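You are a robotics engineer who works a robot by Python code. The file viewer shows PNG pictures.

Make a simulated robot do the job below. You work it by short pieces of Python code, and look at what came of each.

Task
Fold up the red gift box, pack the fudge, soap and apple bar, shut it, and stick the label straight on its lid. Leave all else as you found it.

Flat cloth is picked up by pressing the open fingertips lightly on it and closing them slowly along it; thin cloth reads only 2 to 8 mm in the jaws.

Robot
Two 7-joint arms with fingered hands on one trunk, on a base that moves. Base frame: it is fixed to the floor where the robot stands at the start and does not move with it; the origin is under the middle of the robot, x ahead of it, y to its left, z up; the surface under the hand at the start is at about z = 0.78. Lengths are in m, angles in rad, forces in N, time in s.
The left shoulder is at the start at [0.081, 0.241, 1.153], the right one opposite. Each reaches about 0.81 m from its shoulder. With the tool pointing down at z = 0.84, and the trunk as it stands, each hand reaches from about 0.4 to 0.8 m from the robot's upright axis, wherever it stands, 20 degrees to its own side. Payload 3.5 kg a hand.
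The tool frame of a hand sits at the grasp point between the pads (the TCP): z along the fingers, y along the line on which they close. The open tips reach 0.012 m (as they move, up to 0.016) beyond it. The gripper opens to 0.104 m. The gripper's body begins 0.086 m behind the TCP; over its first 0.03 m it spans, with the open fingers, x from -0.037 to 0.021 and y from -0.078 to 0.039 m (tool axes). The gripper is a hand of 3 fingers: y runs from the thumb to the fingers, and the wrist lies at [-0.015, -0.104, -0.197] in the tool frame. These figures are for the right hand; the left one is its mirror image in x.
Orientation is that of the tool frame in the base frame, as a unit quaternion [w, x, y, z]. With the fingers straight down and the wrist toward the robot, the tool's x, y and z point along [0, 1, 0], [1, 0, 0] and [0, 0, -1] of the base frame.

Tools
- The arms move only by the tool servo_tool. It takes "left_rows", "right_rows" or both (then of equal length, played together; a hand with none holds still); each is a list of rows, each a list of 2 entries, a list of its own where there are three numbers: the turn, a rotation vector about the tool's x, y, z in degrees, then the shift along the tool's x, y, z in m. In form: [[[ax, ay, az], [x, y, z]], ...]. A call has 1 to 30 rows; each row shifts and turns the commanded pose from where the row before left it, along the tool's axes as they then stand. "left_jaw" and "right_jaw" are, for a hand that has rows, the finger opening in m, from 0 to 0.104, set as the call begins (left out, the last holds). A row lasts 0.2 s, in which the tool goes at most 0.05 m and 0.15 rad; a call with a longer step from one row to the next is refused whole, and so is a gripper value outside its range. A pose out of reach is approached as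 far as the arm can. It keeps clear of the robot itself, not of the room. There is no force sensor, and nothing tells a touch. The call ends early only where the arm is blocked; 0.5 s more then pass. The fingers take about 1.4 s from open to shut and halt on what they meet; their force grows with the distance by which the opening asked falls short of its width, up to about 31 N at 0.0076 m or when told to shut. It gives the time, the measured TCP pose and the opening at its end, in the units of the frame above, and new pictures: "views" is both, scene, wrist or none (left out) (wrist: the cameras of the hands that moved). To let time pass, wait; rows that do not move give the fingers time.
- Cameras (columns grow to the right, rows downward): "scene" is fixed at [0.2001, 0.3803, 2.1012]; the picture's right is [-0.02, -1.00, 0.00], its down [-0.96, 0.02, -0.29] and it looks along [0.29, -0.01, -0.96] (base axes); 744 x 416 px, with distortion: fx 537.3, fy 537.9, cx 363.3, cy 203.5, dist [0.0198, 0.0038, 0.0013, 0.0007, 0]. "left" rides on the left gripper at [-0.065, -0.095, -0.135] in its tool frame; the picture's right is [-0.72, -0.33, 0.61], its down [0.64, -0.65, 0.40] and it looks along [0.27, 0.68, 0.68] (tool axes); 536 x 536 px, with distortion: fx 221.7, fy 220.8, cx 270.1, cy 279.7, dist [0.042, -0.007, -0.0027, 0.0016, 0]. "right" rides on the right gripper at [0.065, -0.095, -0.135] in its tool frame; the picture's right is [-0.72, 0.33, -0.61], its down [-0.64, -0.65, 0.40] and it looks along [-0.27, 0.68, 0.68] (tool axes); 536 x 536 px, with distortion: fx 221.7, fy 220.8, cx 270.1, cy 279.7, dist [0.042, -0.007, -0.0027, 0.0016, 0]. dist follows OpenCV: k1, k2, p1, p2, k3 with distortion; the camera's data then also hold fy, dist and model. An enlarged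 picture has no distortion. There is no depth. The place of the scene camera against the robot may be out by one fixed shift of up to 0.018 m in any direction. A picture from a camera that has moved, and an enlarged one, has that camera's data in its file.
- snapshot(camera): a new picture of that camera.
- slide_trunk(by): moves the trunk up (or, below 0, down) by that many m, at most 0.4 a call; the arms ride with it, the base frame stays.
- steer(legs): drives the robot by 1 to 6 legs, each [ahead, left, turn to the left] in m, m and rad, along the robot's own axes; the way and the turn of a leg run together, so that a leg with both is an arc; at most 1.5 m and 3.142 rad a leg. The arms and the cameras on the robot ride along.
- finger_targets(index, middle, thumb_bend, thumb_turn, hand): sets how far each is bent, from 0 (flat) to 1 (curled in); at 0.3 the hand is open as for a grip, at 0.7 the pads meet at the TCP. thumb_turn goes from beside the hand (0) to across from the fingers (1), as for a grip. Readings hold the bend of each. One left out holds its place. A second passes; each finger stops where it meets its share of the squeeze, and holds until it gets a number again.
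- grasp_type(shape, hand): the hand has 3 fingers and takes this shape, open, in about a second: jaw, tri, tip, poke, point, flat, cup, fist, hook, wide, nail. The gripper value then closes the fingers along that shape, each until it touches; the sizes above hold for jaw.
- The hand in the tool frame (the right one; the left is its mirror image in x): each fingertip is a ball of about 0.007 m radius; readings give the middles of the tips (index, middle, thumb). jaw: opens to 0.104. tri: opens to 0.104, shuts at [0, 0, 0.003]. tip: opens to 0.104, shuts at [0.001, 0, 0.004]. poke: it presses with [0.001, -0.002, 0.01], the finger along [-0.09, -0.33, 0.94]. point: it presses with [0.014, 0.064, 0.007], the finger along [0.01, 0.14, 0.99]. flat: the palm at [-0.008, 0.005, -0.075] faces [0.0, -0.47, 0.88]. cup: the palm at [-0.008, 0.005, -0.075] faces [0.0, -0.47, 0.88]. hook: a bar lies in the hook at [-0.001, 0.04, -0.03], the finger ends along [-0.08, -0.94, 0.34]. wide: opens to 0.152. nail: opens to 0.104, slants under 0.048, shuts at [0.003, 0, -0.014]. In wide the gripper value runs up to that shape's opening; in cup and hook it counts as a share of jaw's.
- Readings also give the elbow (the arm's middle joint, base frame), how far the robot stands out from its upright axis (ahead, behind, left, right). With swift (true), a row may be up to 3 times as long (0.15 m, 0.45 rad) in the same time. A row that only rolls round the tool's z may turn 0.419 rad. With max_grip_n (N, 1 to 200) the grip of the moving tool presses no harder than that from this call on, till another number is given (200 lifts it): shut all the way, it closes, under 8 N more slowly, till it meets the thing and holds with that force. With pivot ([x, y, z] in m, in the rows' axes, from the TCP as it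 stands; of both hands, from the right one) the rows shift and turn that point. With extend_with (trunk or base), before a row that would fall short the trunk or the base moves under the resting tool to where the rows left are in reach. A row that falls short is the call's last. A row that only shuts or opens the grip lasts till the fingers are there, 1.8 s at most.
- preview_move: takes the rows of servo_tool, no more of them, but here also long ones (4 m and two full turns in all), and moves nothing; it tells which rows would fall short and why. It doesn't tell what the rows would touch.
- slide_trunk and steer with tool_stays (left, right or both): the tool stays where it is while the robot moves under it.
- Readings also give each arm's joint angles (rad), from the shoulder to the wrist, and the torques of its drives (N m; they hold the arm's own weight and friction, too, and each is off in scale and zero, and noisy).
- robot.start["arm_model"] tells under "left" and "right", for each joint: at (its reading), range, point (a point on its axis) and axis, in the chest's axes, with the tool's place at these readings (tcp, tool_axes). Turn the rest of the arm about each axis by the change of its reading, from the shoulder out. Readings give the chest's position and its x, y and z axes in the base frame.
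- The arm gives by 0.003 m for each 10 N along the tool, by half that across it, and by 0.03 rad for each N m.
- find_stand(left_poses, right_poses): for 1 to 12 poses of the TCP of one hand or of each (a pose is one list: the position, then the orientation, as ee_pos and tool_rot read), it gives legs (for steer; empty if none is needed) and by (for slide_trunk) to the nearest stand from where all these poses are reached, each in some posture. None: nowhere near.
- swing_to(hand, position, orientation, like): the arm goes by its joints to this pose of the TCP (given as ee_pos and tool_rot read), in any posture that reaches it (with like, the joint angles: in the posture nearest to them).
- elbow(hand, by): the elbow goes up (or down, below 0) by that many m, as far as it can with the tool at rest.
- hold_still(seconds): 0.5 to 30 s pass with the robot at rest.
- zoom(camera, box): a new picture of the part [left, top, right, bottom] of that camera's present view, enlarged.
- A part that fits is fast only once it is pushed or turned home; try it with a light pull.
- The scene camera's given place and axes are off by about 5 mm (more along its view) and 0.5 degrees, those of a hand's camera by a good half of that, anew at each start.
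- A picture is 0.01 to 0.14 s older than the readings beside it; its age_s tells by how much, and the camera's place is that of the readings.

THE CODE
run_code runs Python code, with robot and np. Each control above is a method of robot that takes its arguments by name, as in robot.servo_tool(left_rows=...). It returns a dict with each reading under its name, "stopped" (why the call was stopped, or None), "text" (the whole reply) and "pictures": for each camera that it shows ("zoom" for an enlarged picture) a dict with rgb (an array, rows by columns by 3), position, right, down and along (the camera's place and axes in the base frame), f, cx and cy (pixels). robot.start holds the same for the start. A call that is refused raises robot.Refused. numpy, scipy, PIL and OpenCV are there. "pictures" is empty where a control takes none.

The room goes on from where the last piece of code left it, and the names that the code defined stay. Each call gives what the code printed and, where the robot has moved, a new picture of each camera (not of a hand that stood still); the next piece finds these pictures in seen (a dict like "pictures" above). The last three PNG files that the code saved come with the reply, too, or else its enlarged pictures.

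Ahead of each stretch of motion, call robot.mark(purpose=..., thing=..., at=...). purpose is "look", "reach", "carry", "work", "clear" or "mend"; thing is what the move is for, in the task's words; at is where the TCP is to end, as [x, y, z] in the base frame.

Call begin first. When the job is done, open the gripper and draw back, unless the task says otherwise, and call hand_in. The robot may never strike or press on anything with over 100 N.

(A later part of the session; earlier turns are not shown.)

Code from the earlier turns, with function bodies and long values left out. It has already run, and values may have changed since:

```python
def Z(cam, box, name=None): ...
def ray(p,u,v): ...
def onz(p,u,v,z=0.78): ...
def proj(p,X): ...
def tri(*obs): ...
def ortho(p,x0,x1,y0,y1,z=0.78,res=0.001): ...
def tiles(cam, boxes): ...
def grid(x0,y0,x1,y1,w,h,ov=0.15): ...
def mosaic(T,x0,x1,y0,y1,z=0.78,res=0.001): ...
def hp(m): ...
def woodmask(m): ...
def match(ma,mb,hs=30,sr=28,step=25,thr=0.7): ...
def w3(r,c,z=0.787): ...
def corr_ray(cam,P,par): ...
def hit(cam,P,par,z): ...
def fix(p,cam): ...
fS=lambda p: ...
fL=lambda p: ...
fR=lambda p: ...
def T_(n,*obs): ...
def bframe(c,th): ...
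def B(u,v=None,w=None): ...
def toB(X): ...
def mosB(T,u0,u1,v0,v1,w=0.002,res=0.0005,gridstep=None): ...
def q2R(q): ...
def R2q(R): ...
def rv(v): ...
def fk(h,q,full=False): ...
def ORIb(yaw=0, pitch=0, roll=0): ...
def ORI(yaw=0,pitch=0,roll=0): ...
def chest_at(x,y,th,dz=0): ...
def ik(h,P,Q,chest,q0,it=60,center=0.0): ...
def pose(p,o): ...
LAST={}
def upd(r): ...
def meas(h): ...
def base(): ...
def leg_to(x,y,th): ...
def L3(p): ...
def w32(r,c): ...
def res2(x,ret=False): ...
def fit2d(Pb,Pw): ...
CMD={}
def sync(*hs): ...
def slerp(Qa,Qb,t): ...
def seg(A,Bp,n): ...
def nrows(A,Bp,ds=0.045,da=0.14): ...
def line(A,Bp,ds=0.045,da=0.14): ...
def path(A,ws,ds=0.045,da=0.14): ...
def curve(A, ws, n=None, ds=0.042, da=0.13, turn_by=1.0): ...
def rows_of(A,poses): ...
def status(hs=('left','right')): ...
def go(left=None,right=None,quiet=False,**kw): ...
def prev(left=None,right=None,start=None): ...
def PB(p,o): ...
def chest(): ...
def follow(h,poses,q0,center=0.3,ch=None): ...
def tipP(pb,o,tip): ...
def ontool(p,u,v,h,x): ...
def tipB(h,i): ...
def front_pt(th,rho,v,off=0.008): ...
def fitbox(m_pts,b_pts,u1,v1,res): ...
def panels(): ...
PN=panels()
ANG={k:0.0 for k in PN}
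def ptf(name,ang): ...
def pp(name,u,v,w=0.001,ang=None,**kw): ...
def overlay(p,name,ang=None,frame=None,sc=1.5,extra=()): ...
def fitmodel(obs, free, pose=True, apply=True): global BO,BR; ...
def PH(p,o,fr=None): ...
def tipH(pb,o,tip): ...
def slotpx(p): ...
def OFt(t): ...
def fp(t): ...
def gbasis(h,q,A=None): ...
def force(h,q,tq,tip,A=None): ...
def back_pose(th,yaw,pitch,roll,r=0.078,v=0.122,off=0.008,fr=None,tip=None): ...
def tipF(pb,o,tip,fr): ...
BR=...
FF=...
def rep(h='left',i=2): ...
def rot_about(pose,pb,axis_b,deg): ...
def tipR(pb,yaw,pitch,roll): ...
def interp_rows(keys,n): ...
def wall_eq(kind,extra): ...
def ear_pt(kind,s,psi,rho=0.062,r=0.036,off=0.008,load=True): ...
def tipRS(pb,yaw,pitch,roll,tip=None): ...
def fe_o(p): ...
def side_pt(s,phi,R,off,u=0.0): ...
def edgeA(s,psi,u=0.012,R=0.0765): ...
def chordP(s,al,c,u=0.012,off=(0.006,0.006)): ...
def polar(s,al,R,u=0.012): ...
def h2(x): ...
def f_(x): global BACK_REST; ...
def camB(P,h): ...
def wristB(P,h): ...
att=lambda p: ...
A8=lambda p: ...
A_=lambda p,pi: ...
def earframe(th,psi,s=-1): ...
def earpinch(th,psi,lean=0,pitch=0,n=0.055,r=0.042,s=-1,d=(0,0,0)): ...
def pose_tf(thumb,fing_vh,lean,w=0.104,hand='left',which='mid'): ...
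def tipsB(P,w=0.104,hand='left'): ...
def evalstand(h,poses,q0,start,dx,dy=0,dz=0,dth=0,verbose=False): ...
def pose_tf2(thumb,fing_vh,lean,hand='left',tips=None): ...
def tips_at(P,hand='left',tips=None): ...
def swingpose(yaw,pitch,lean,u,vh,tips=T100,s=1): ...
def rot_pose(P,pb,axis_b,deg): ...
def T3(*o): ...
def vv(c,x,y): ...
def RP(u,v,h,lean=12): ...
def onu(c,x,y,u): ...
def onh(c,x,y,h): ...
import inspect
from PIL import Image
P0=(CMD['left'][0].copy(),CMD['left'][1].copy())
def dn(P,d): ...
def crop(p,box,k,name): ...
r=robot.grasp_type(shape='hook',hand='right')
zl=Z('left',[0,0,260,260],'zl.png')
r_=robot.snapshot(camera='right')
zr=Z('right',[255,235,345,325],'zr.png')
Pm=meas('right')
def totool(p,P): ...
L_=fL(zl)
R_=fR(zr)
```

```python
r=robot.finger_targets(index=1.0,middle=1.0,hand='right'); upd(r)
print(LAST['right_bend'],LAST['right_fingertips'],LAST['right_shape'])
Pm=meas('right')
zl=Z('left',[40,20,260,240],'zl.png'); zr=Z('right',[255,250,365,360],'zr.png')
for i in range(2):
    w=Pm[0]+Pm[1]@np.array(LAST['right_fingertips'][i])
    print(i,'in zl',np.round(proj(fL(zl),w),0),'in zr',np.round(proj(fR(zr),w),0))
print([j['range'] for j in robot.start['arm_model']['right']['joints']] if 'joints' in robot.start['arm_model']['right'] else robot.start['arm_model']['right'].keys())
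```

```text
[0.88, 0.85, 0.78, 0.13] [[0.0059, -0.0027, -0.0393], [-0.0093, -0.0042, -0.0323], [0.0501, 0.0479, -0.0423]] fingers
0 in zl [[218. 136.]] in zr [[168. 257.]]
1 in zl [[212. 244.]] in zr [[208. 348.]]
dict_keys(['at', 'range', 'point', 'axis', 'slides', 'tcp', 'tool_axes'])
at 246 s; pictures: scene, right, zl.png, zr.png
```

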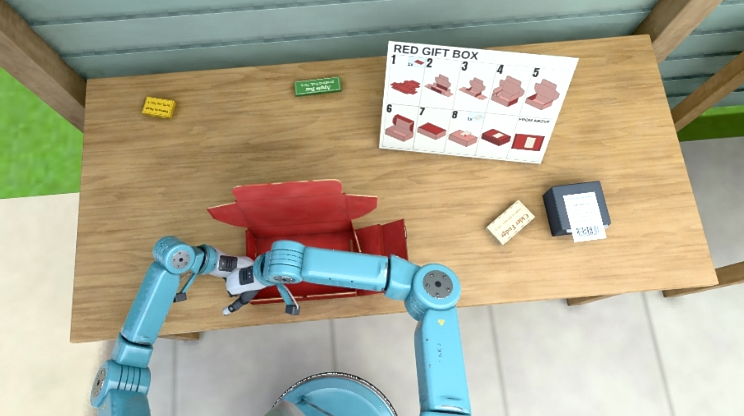

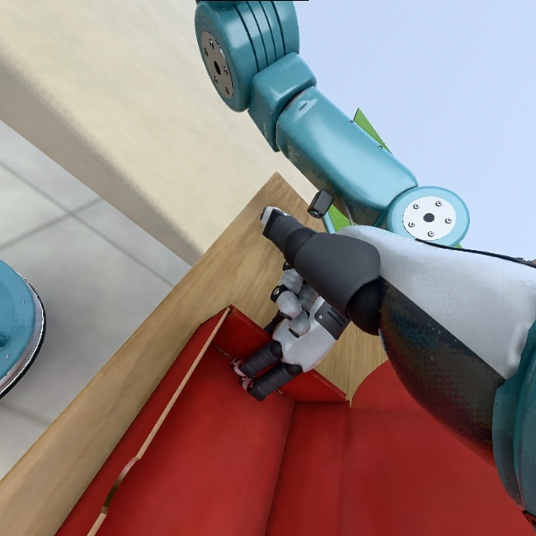

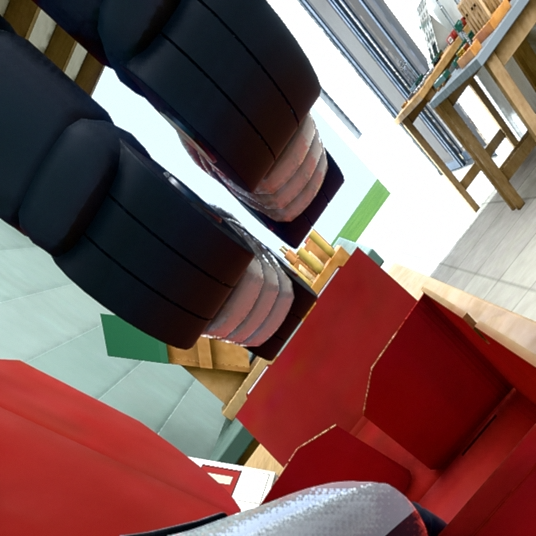

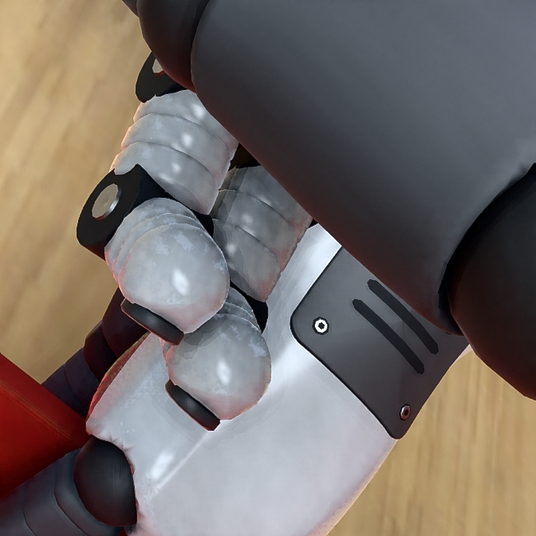

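```python
r=robot.snapshot(camera='right'); 
print(r['right_bend'],r['right_fingertips'])
upd(r); Pm=meas('right')
zl=Z('left',[40,20,260,240],'zl.png'); zr=Z('right',[255,250,365,360],'zr.png')
for i in range(2):
    w=Pm[0]+Pm[1]@np.array(LAST['right_fingertips'][i])
    print(i,'in zl',np.round(proj(fL(zl),w),0),'in zr',np.round(proj(fR(zr),w),0))
print(robot.start['arm_model']['right']['range'])
```

```text
Traceback (most recent call last):
  File "code174", line 2, in <module>
    print(r['right_bend'],r['right_fingertips'])
          ~^^^^^^^^^^^^^^
KeyError: 'right_bend'
at 246 s; pictures: none, as the robot has not moved
```

```python
zl=Z('left',[40,20,260,240],'zl.png'); zr=Z('right',[255,250,365,360],'zr.png')
print(robot.start['arm_model']['right']['range'])
print(r['text'][:600])
```

```text
[[-1.15192, 2.96706], [-0.40143, 2.56563], [-2.56563, 2.56563], [0.03491, 2.51327], [-2.86234, 2.86234], [-2.00713, 2.00713], [-3.00197, 3.00197]]
taken
at 246 s; pictures: zl.png, zr.png
```

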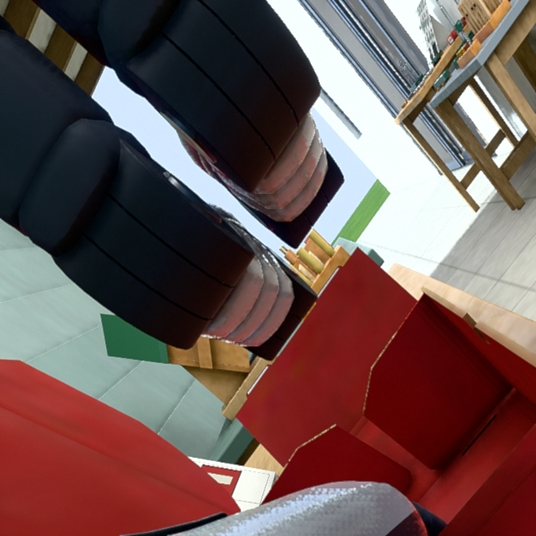

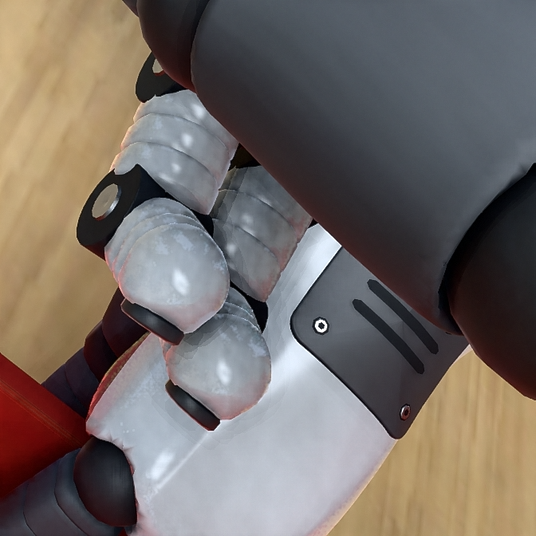

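```python
L_=fL(zl); R_=fR(zr); Pm=meas('right')
for nm,a,b in [('i pip',(236,100),(190,90)),('i dip',(280,175),(140,224)),('m pip',(158,256),(262,165)),('m dip',(258,290),(212,300))]:
    p=T3((L_,)+a,(R_,)+b); print(nm,p,'tool',np.round(totool(B(p),Pm),4))
# index pin faces by plane
for nm,b in [('i dip pin',(107,201)),('i pip pin',(158,63))]:
    for u in (-0.072,-0.074,-0.076):
        p=onu(R_,b[0],b[1],u); print(nm,p,'tool',np.round(totool(B(p),Pm),4))
```

```text
i pip [-0.0708  0.1359  0.1521] tool [ 0.0108  0.0302 -0.0361]
i dip [-0.0677  0.1132  0.1457] tool [ 0.0076  0.0076 -0.0296]
m pip [-0.0499  0.14    0.1489] tool [-0.0101  0.0344 -0.033 ]
m dip [-0.0495  0.1152  0.1402] tool [-0.0106  0.0096 -0.0242]
i dip pin [-0.072   0.1144  0.144 ] tool [ 0.0119  0.0088 -0.0279]
i dip pin [-0.074   0.1104  0.1482] tool [ 0.0139  0.0047 -0.0321]
i dip pin [-0.076   0.1064  0.1524] tool [ 0.0159  0.0007 -0.0363]
i pip pin [-0.072   0.1496  0.141 ] tool [ 0.012  0.044 -0.025]
i pip pin [-0.074   0.1442  0.1453] tool [ 0.014   0.0385 -0.0293]
i pip pin [-0.076   0.1388  0.1496] tool [ 0.016   0.0331 -0.0336]
at 246 s; pictures: none, as the robot has not moved
```

```python
def at_tool(pb,o,pt):
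    R=ORI(*o); return (B(pb)-R@np.array(pt),R)
bar=(-0.002,0.009,-0.0295)
H=at_tool((-0.058,0.1185,0.108),(90,20,0),bar)
print(np.round(toB(H[0]),4), np.round(BR.T@H[1],2))
robot.mark(purpose='reach',thing='red gift box: top of the left inner wall',at=list(map(float,H[0])))
r=go(right=path(CMD['right'],[H],ds=0.02,da=0.09))
print(LAST['right_bend'],LAST['right_fingertips'],[np.round(tipB('right',i),4) for i in range(3)])
Pm=meas('right')
zl=Z('left',[140,100,320,280],'zl.png'); zr=Z('right',[215,250,365,400],'zr.png')
```

```text
[-0.06    0.1201  0.0772] [[-1.    0.    0.  ]
 [ 0.    0.94  0.34]
 [ 0.    0.34 -0.94]]
right B [-0.0573  0.1214  0.0753] err [ 0.0027  0.0013 -0.0019] rot 0.1 grip 0.0561 fingers q [1.176, 0.293, -1.321, 1.613, 1.45, -0.728, -0.506] tq [12.28, -0.99, 5.99, 3.25, 0.36, 0.68, 0.01]
[1.0, 1.0, 0.78, 0.13] [[0.0044, -0.0065, -0.0571], [-0.0099, -0.0072, -0.0568], [0.0501, 0.0479, -0.0423]] [array([-0.0618,  0.0958,  0.1268]), array([-0.0475,  0.0953,  0.1263]), array([-0.1075,  0.152 ,  0.1313])]
at 248 s; pictures: scene, right, zl.png, zr.png
```

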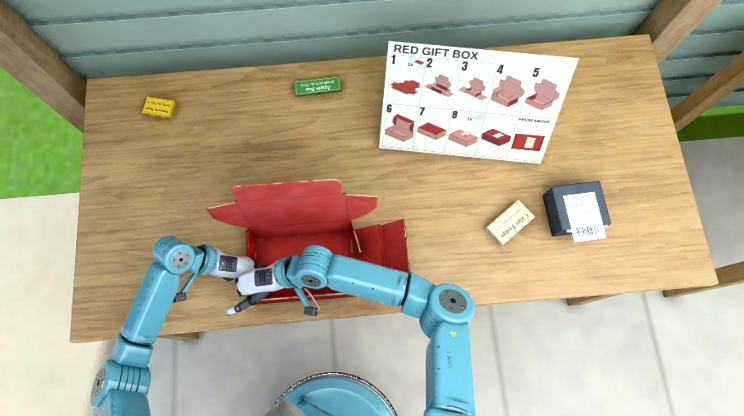

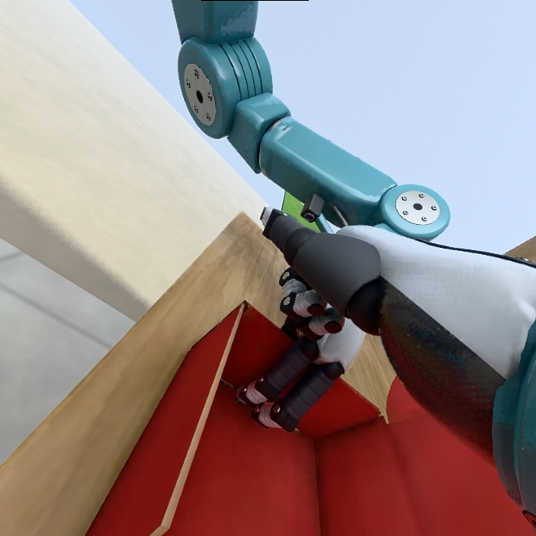

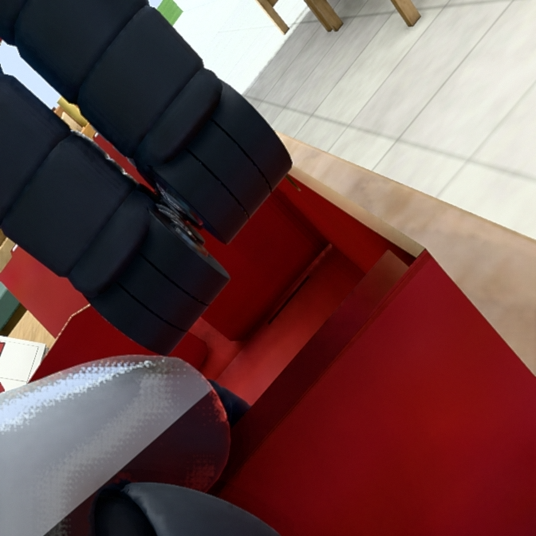

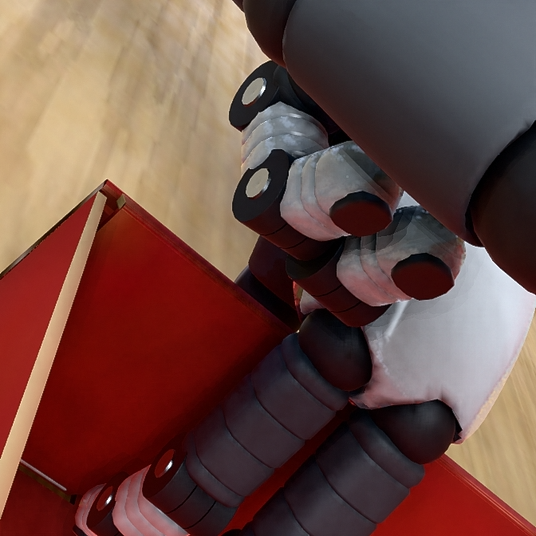

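```python
L_=fL(zl); R_=fR(zr); Pm=meas('right')
p=T3((L_,228,160),(R_,282,116)); print('i pip',p,np.round(totool(B(p),Pm),4))
p2=T3((L_,152,272),(R_,345,170)); print('m pip (rough)',p2)
# DIP: on its ray, 0.026 from the PIP and 0.015 from the tip
tip=tipB('right',0)
for u in np.arange(-0.070,-0.059,0.002):
    q=onu(R_,285,207,u); print(np.round(q,4),round(np.linalg.norm(q-p),4),round(np.linalg.norm(q-tip),4))
print('ridge corner',T3((L_,388,250),(R_,122,207)))
```

```text
i pip [-0.0673  0.1237  0.1169] [ 0.0099  0.0164 -0.0383]
m pip (rough) [-0.047   0.1272  0.1161]
[-0.07    0.0846  0.1229] 0.0396 0.0144
[-0.068   0.0884  0.121 ] 0.0355 0.0113
[-0.066   0.0922  0.1191] 0.0316 0.0095
[-0.064   0.096   0.1172] 0.0279 0.0098
[-0.062   0.0999  0.1154] 0.0244 0.0121
[-0.06    0.1037  0.1135] 0.0216 0.0155
ridge corner [-0.0768  0.1168  0.083 ]
at 248 s; pictures: none, as the robot has not moved
```

```python
def sh(P,d): return (P[0]+BR@np.array(d),P[1])
H=CMD['right']; H=(H[0].copy(),H[1].copy())
print('F0',FF('right',(0,0.005,-0.03)))
H1=sh(H,(-0.001,0.005,-0.020))
robot.mark(purpose='work',thing='red gift box: press left inner wall down into its slots',at=list(map(float,sh(H1,(0,0,-0.008))[0])))
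r=go(right=[sh(H,(-0.001,0.004,-0.011)),H1,sh(H1,(0,0,-0.006)),sh(H1,(0,0,-0.012)),sh(H1,(0,0,-0.018))])
print('F',FF('right',(0,0.005,-0.03)),LAST['right_bend'],'L',FF('left'))
zl=Z('left',[200,130,330,260],'zl.png'); zr=Z('right',[195,270,315,420],'zr.png')
```

```text
F0 [0.2 0.1 0.5]
right B [-0.0594  0.1276  0.052 ] err [0.0016 0.0025 0.0128] rot 1.1 grip 0.0561 fingers q [1.126, 0.271, -1.332, 1.564, 1.44, -0.686, -0.571] tq [3.46, 2.03, -3.73, -1.21, -0.97, -2.34, 0.0]
F [ -1.4   2.8 -23.1] [1.0, 1.0, 0.78, 0.13] L [ -2.    1.5 -10.7]
at 250 s; pictures: scene, right, zl.png, zr.png
```

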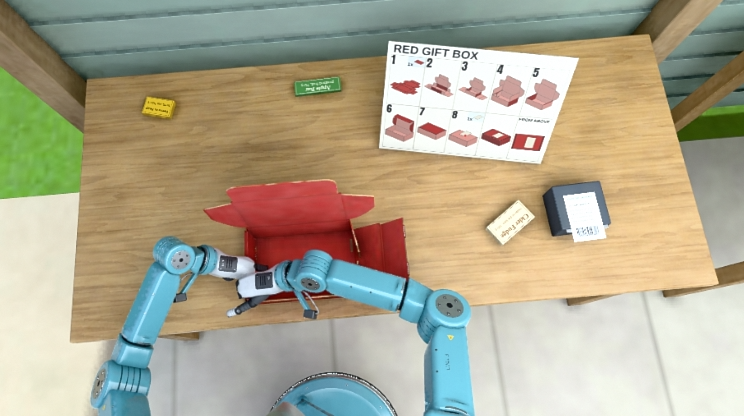

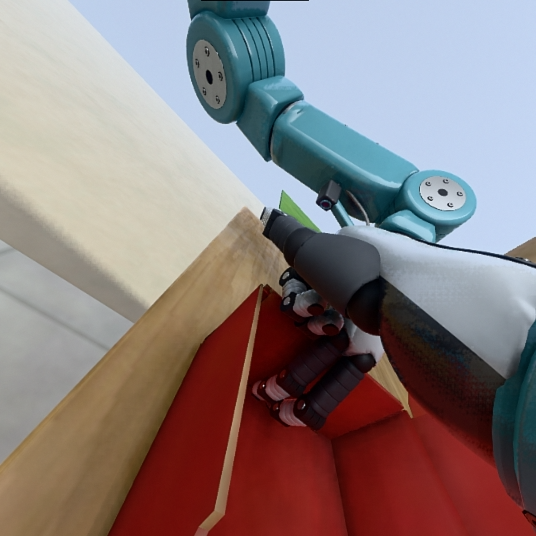

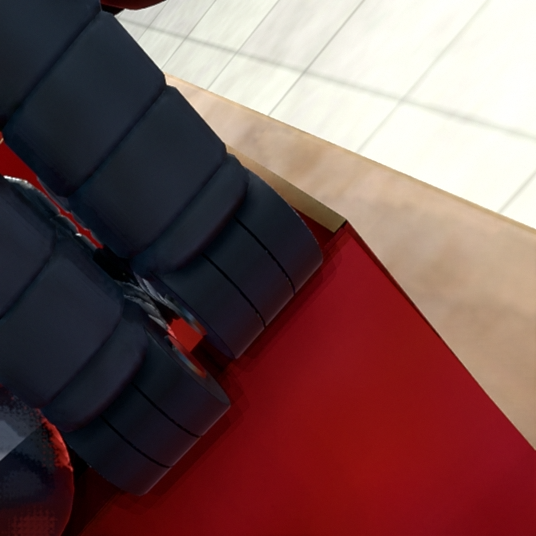

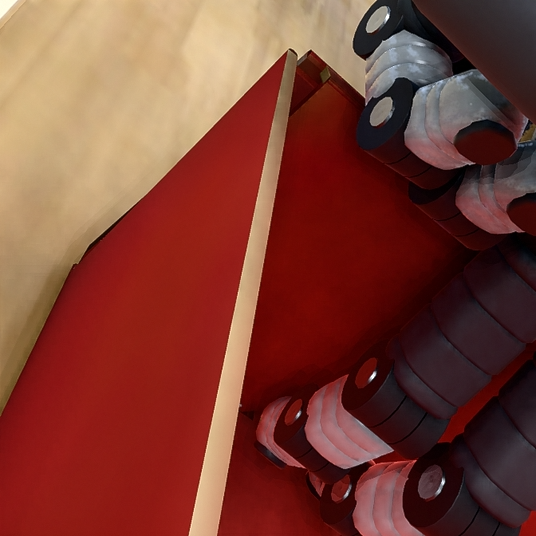

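```python
za=Z('right',[240,260,300,320],'za.png')
r=go(right=[sh(H1,(0,-0.001,-0.023)),sh(H1,(0,-0.002,-0.029))])
print('F',FF('right',(0,0.005,-0.03)),LAST['right_bend'],'L',FF('left'))
zb=Z('right',[240,260,300,320],'zb.png'); zr=Z('right',[225,350,345,470],'zr.png')
```

```text
right B [-0.0582  0.1269  0.052 ] err [0.0028 0.0038 0.0238] rot 1.6 grip 0.0554 fingers q [1.119, 0.272, -1.332, 1.564, 1.436, -0.674, -0.581] tq [-2.42, 5.14, -9.01, -5.46, -2.06, -4.01, -0.16]
F [  0.4   5.3 -39. ] [1.0, 1.0, 0.78, 0.13] L [-3.9  0.9 -9.2]
at 251 s; pictures: scene, za.png, zb.png, zr.png
```

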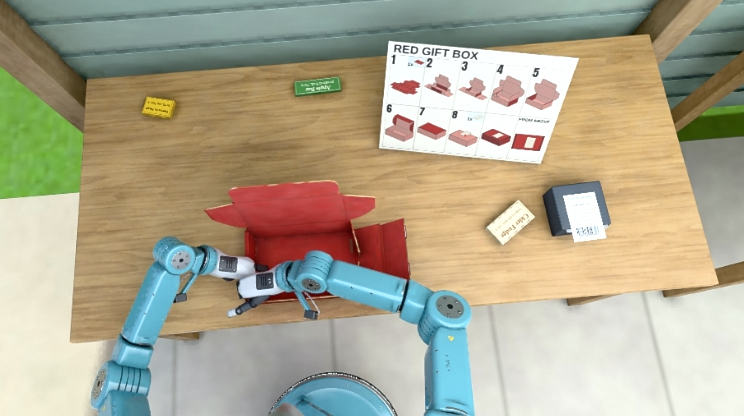

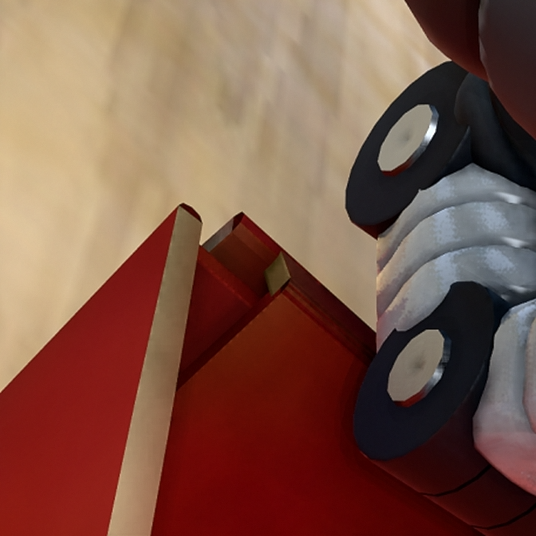

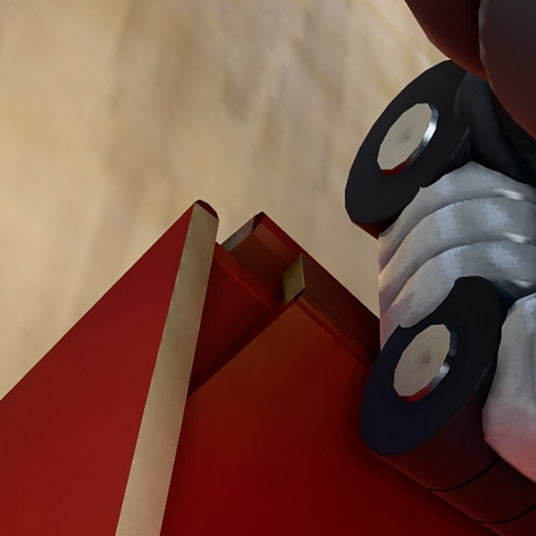

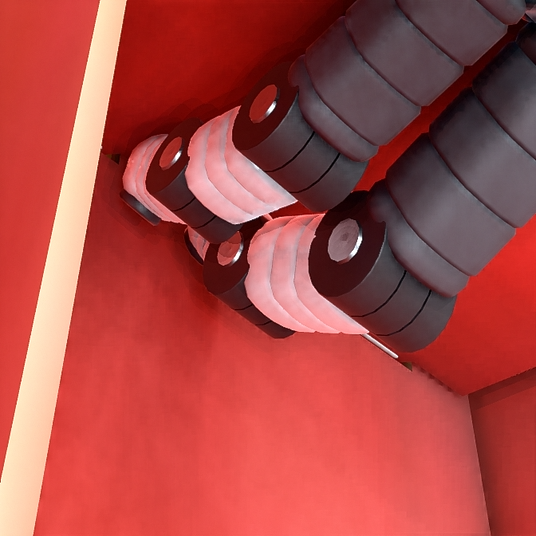

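```python
Rb=fR(zb); print('cam',np.round(toB(Rb['position']),4))
for u in (-0.075,-0.077,-0.079):
    a=onu(Rb,303,254,u); b=onu(Rb,305,290,u); c=onu(Rb,283,272,u); d=onu(Rb,283,303,u)
    print(u,a,b,c,d,'tilt',np.degrees(np.arctan2(b[2]-a[2],a[1]-b[1])),np.degrees(np.arctan2(d[2]-c[2],c[1]-d[1])),'len',np.linalg.norm(a-b))
zt=Z('right',[290,410,340,460],'zt.png')
crop(zb,(200,180,400,380),5,'c1.png')
zs=Z('scene',[190,170,430,340],'zs.png')
```

```text
cam [-0.1241 -0.0079  0.1417]
-0.075 [-0.075   0.1237  0.0823] [-0.075   0.1175  0.0831] [-0.075   0.1235  0.0802] [-0.075   0.1183  0.0807] tilt 7.352379359892303 5.492324557127446 len 0.0062513998432351245
-0.077 [-0.077   0.1184  0.0848] [-0.077   0.1124  0.0855] [-0.077   0.1181  0.0827] [-0.077   0.1132  0.0832] tilt 6.654425046006647 5.826342029555778 len 0.006040695324215588
-0.079 [-0.079   0.113   0.0872] [-0.079   0.1073  0.0879] [-0.079   0.1128  0.0852] [-0.079   0.108   0.0857] tilt 7.001267557495403 5.946863053973506 len 0.005742821606144489
at 251 s; pictures: zt.png, c1.png, zs.png
```

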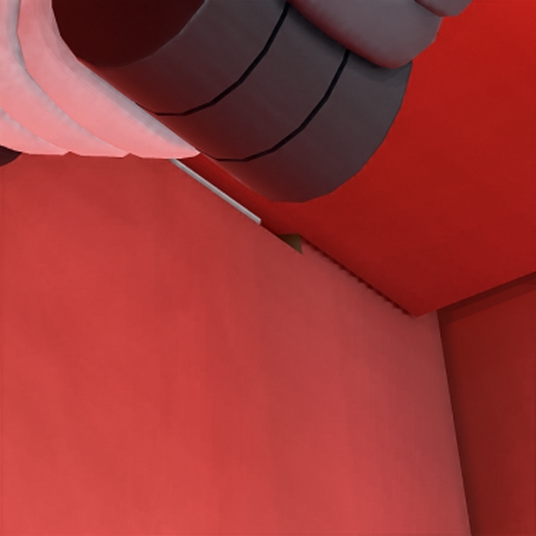

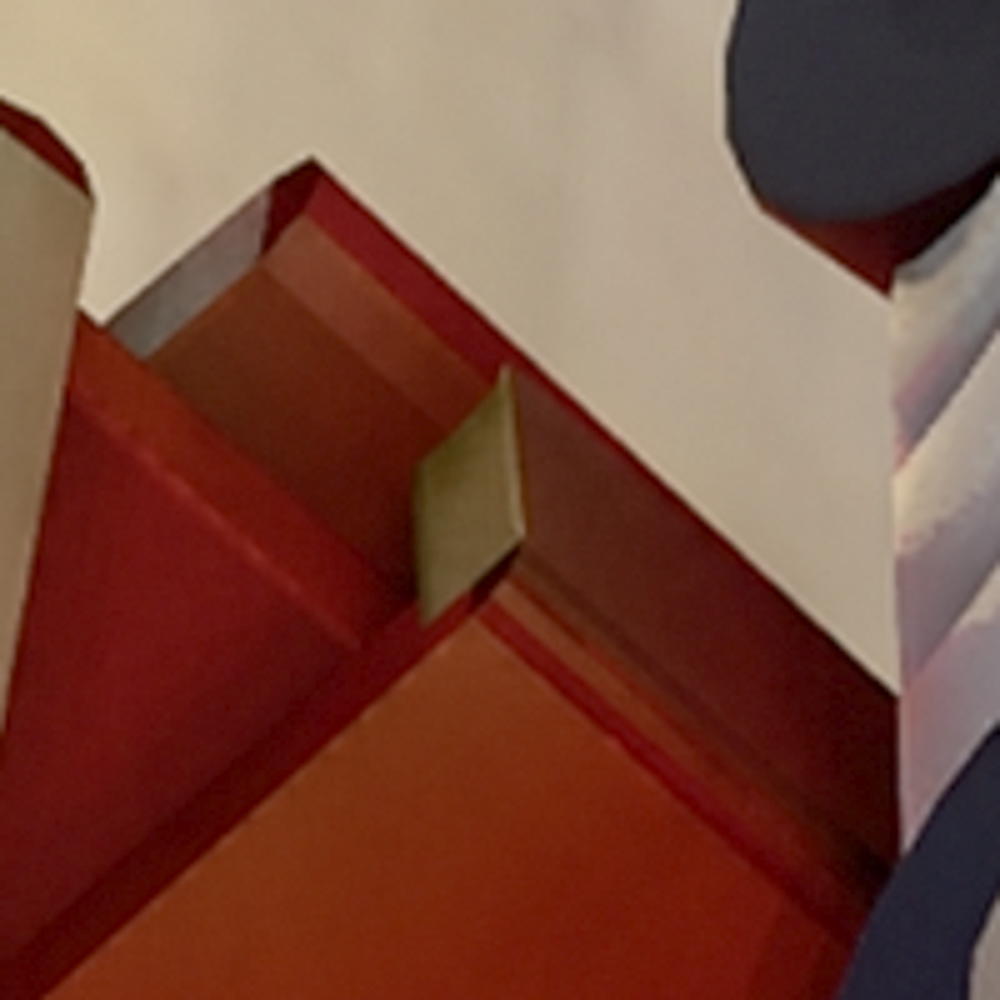

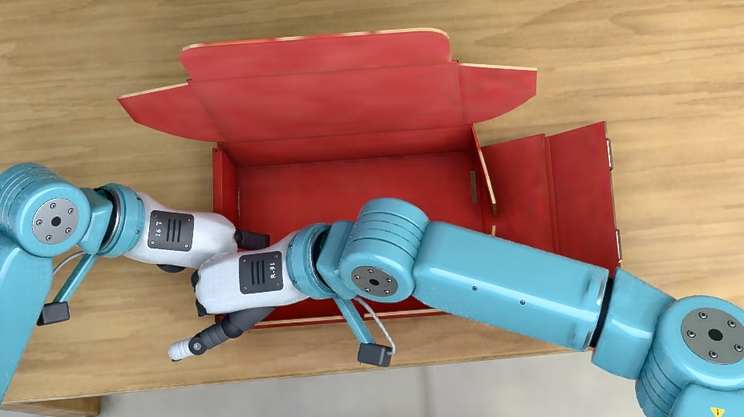

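```python
robot.mark(purpose='clear',thing='red gift box: left inner wall',at=list(map(float,sh(H1,(0,0,0.006))[0])))
r=go(right=[sh(H1,(0,0,-0.015)),sh(H1,(0,0,-0.003)),sh(H1,(0,0,0.006))])
print('F',FF('right',(0,0.005,-0.03)),'L',FF('left'))
zb=Z('right',[230,265,290,325],'zb.png'); zt=Z('right',[280,405,330,455],'zt.png')
crop(zb,(180,160,380,360),5,'c1.png')
```

```text
right B [-0.0611  0.1259  0.0624] err [-0.0001  0.0008 -0.0008] rot 0.3 grip 0.0553 fingers q [1.145, 0.274, -1.323, 1.593, 1.426, -0.719, -0.518] tq [12.1, -1.65, 5.44, 3.79, 0.25, 0.64, 0.08]
F [-0.   1.1 -0.2] L [  0.4   2.  -10.7]
at 253 s; pictures: scene, right, zb.png, zt.png, c1.png
```

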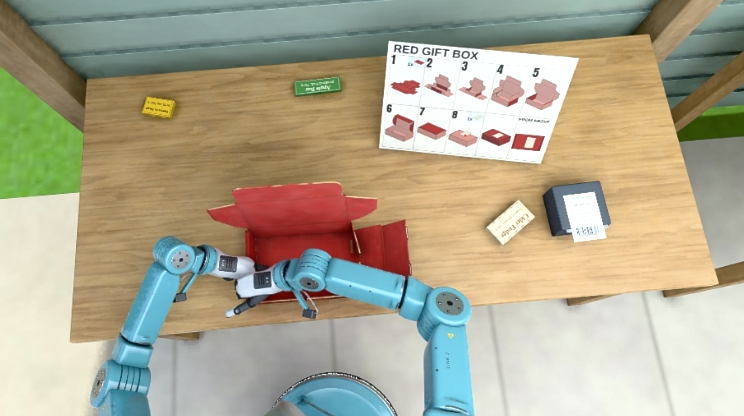

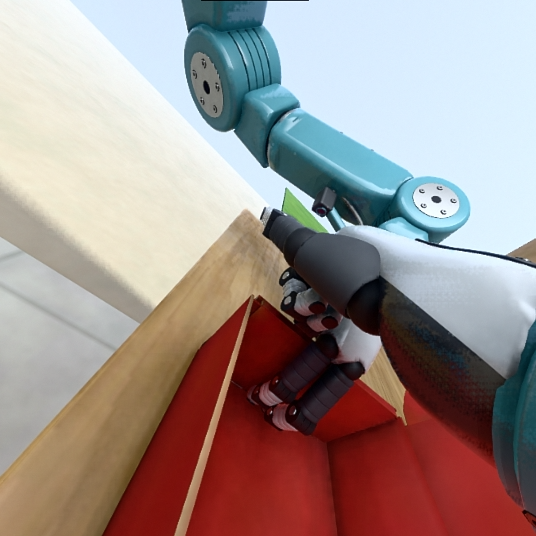

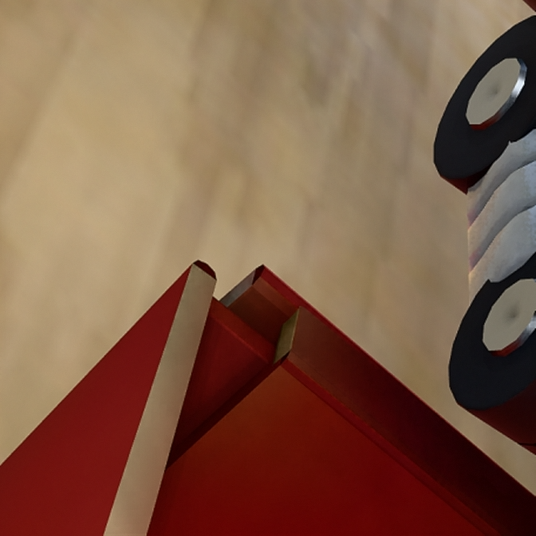

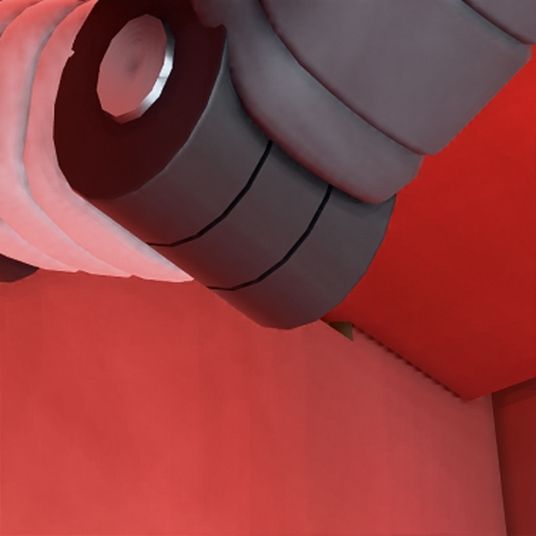

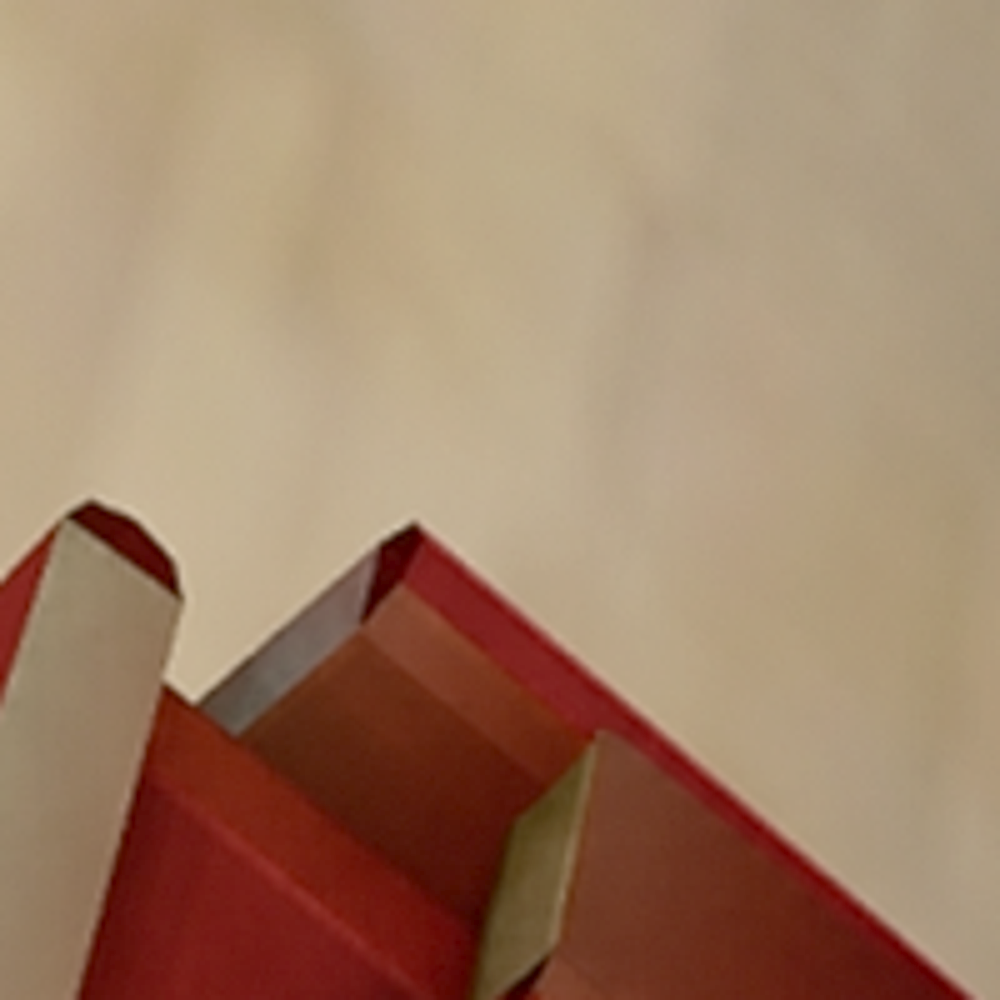

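```python
Rb=fR(zb)
for u in (-0.075,-0.077):
    a=onu(Rb,300,307,u); b=onu(Rb,291,349,u)
    print(u,a,b,'tilt',np.degrees(np.arctan2(b[2]-a[2],a[1]-b[1])),'len',np.linalg.norm(a-b))
zt=Z('right',[220,360,270,410],'zt.png')
zl=Z('left',[210,160,320,270],'zl.png')
```

```text
-0.075 [-0.075   0.1274  0.0804] [-0.075   0.1214  0.0804] tilt 0.0 len 0.006000000000000019
-0.077 [-0.077   0.122   0.0835] [-0.077   0.1163  0.0835] tilt 0.0 len 0.005699999999999997
at 253 s; pictures: zt.png, zl.png
```

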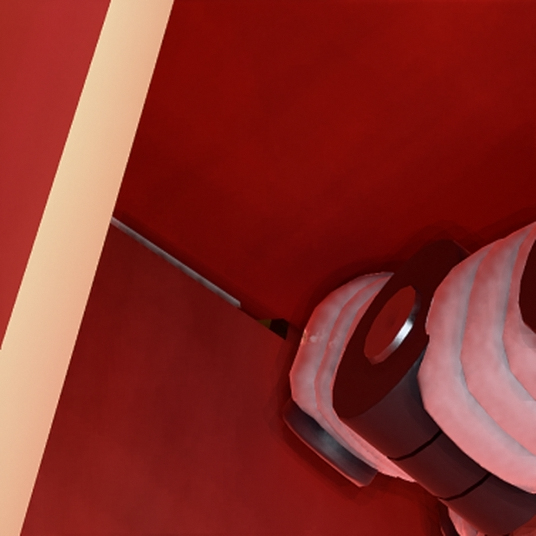

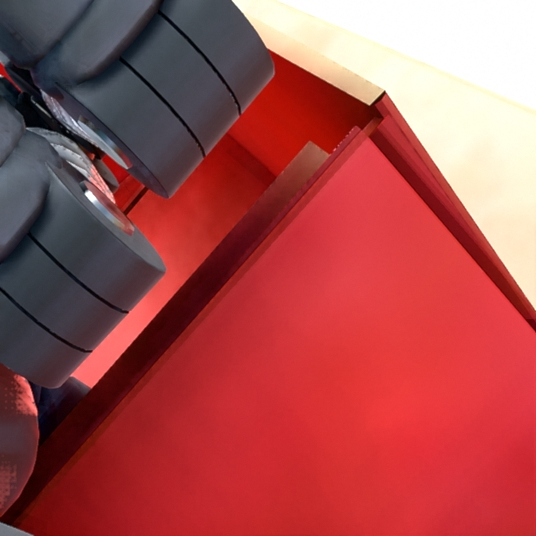

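```python
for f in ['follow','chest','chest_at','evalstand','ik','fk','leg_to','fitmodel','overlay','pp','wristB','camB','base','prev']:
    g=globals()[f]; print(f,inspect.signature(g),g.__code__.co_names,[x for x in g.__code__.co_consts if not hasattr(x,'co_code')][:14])
print(ANG); print(list(PN.keys()) if hasattr(PN,'keys') else PN)
print(LAST['robot x, y, heading'],LAST['chest position'],LAST['chest axes'])
print(chest())
```

```text
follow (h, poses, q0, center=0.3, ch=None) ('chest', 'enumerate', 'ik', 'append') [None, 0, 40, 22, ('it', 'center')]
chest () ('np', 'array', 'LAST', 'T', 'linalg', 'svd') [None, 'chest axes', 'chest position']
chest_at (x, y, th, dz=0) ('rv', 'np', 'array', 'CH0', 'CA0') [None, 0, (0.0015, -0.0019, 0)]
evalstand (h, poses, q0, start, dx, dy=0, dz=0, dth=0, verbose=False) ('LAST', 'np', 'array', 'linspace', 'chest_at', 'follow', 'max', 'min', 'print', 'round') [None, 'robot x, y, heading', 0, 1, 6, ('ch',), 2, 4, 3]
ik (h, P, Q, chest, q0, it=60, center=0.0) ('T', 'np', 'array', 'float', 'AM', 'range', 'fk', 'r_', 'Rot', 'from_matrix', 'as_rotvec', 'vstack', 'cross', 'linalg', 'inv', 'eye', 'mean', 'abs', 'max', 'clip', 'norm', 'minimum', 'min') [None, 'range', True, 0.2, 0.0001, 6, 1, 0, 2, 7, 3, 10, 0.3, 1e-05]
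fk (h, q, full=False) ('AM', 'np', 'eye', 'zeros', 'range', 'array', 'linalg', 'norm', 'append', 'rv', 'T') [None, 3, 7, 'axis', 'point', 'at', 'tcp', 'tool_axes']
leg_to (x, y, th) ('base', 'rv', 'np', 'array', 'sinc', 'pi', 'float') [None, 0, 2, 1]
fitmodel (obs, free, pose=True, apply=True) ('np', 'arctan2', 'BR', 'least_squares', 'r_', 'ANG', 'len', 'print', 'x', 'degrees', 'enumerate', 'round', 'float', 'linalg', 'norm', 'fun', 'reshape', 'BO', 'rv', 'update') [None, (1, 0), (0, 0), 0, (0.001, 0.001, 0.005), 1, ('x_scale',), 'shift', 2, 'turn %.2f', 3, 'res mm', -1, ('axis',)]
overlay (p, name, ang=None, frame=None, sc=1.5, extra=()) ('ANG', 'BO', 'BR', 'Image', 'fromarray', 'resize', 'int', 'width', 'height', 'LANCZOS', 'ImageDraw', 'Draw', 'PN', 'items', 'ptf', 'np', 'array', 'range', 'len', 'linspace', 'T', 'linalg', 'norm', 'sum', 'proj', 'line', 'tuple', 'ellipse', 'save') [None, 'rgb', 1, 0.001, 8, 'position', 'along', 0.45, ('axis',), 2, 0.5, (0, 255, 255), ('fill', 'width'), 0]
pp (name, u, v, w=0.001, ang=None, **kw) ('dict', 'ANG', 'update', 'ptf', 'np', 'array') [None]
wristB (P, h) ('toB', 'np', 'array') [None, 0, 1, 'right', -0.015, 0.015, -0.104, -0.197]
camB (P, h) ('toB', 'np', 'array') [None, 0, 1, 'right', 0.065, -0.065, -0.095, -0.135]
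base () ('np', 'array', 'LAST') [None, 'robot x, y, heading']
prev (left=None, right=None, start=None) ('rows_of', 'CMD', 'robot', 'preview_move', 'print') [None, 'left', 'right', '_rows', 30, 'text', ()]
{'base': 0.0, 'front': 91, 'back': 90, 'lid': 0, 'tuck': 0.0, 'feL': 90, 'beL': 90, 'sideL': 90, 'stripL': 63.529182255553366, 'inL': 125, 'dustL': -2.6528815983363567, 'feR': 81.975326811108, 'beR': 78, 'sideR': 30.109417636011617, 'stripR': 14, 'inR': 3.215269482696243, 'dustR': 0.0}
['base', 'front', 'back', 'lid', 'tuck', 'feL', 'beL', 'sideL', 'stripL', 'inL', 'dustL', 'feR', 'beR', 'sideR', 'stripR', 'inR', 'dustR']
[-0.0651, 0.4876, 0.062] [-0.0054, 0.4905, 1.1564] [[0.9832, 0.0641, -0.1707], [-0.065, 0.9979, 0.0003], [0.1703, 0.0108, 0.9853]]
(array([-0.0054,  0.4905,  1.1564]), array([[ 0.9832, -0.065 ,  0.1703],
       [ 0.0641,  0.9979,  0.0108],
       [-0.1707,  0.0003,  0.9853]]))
at 253 s; pictures: none, as the robot has not moved
```

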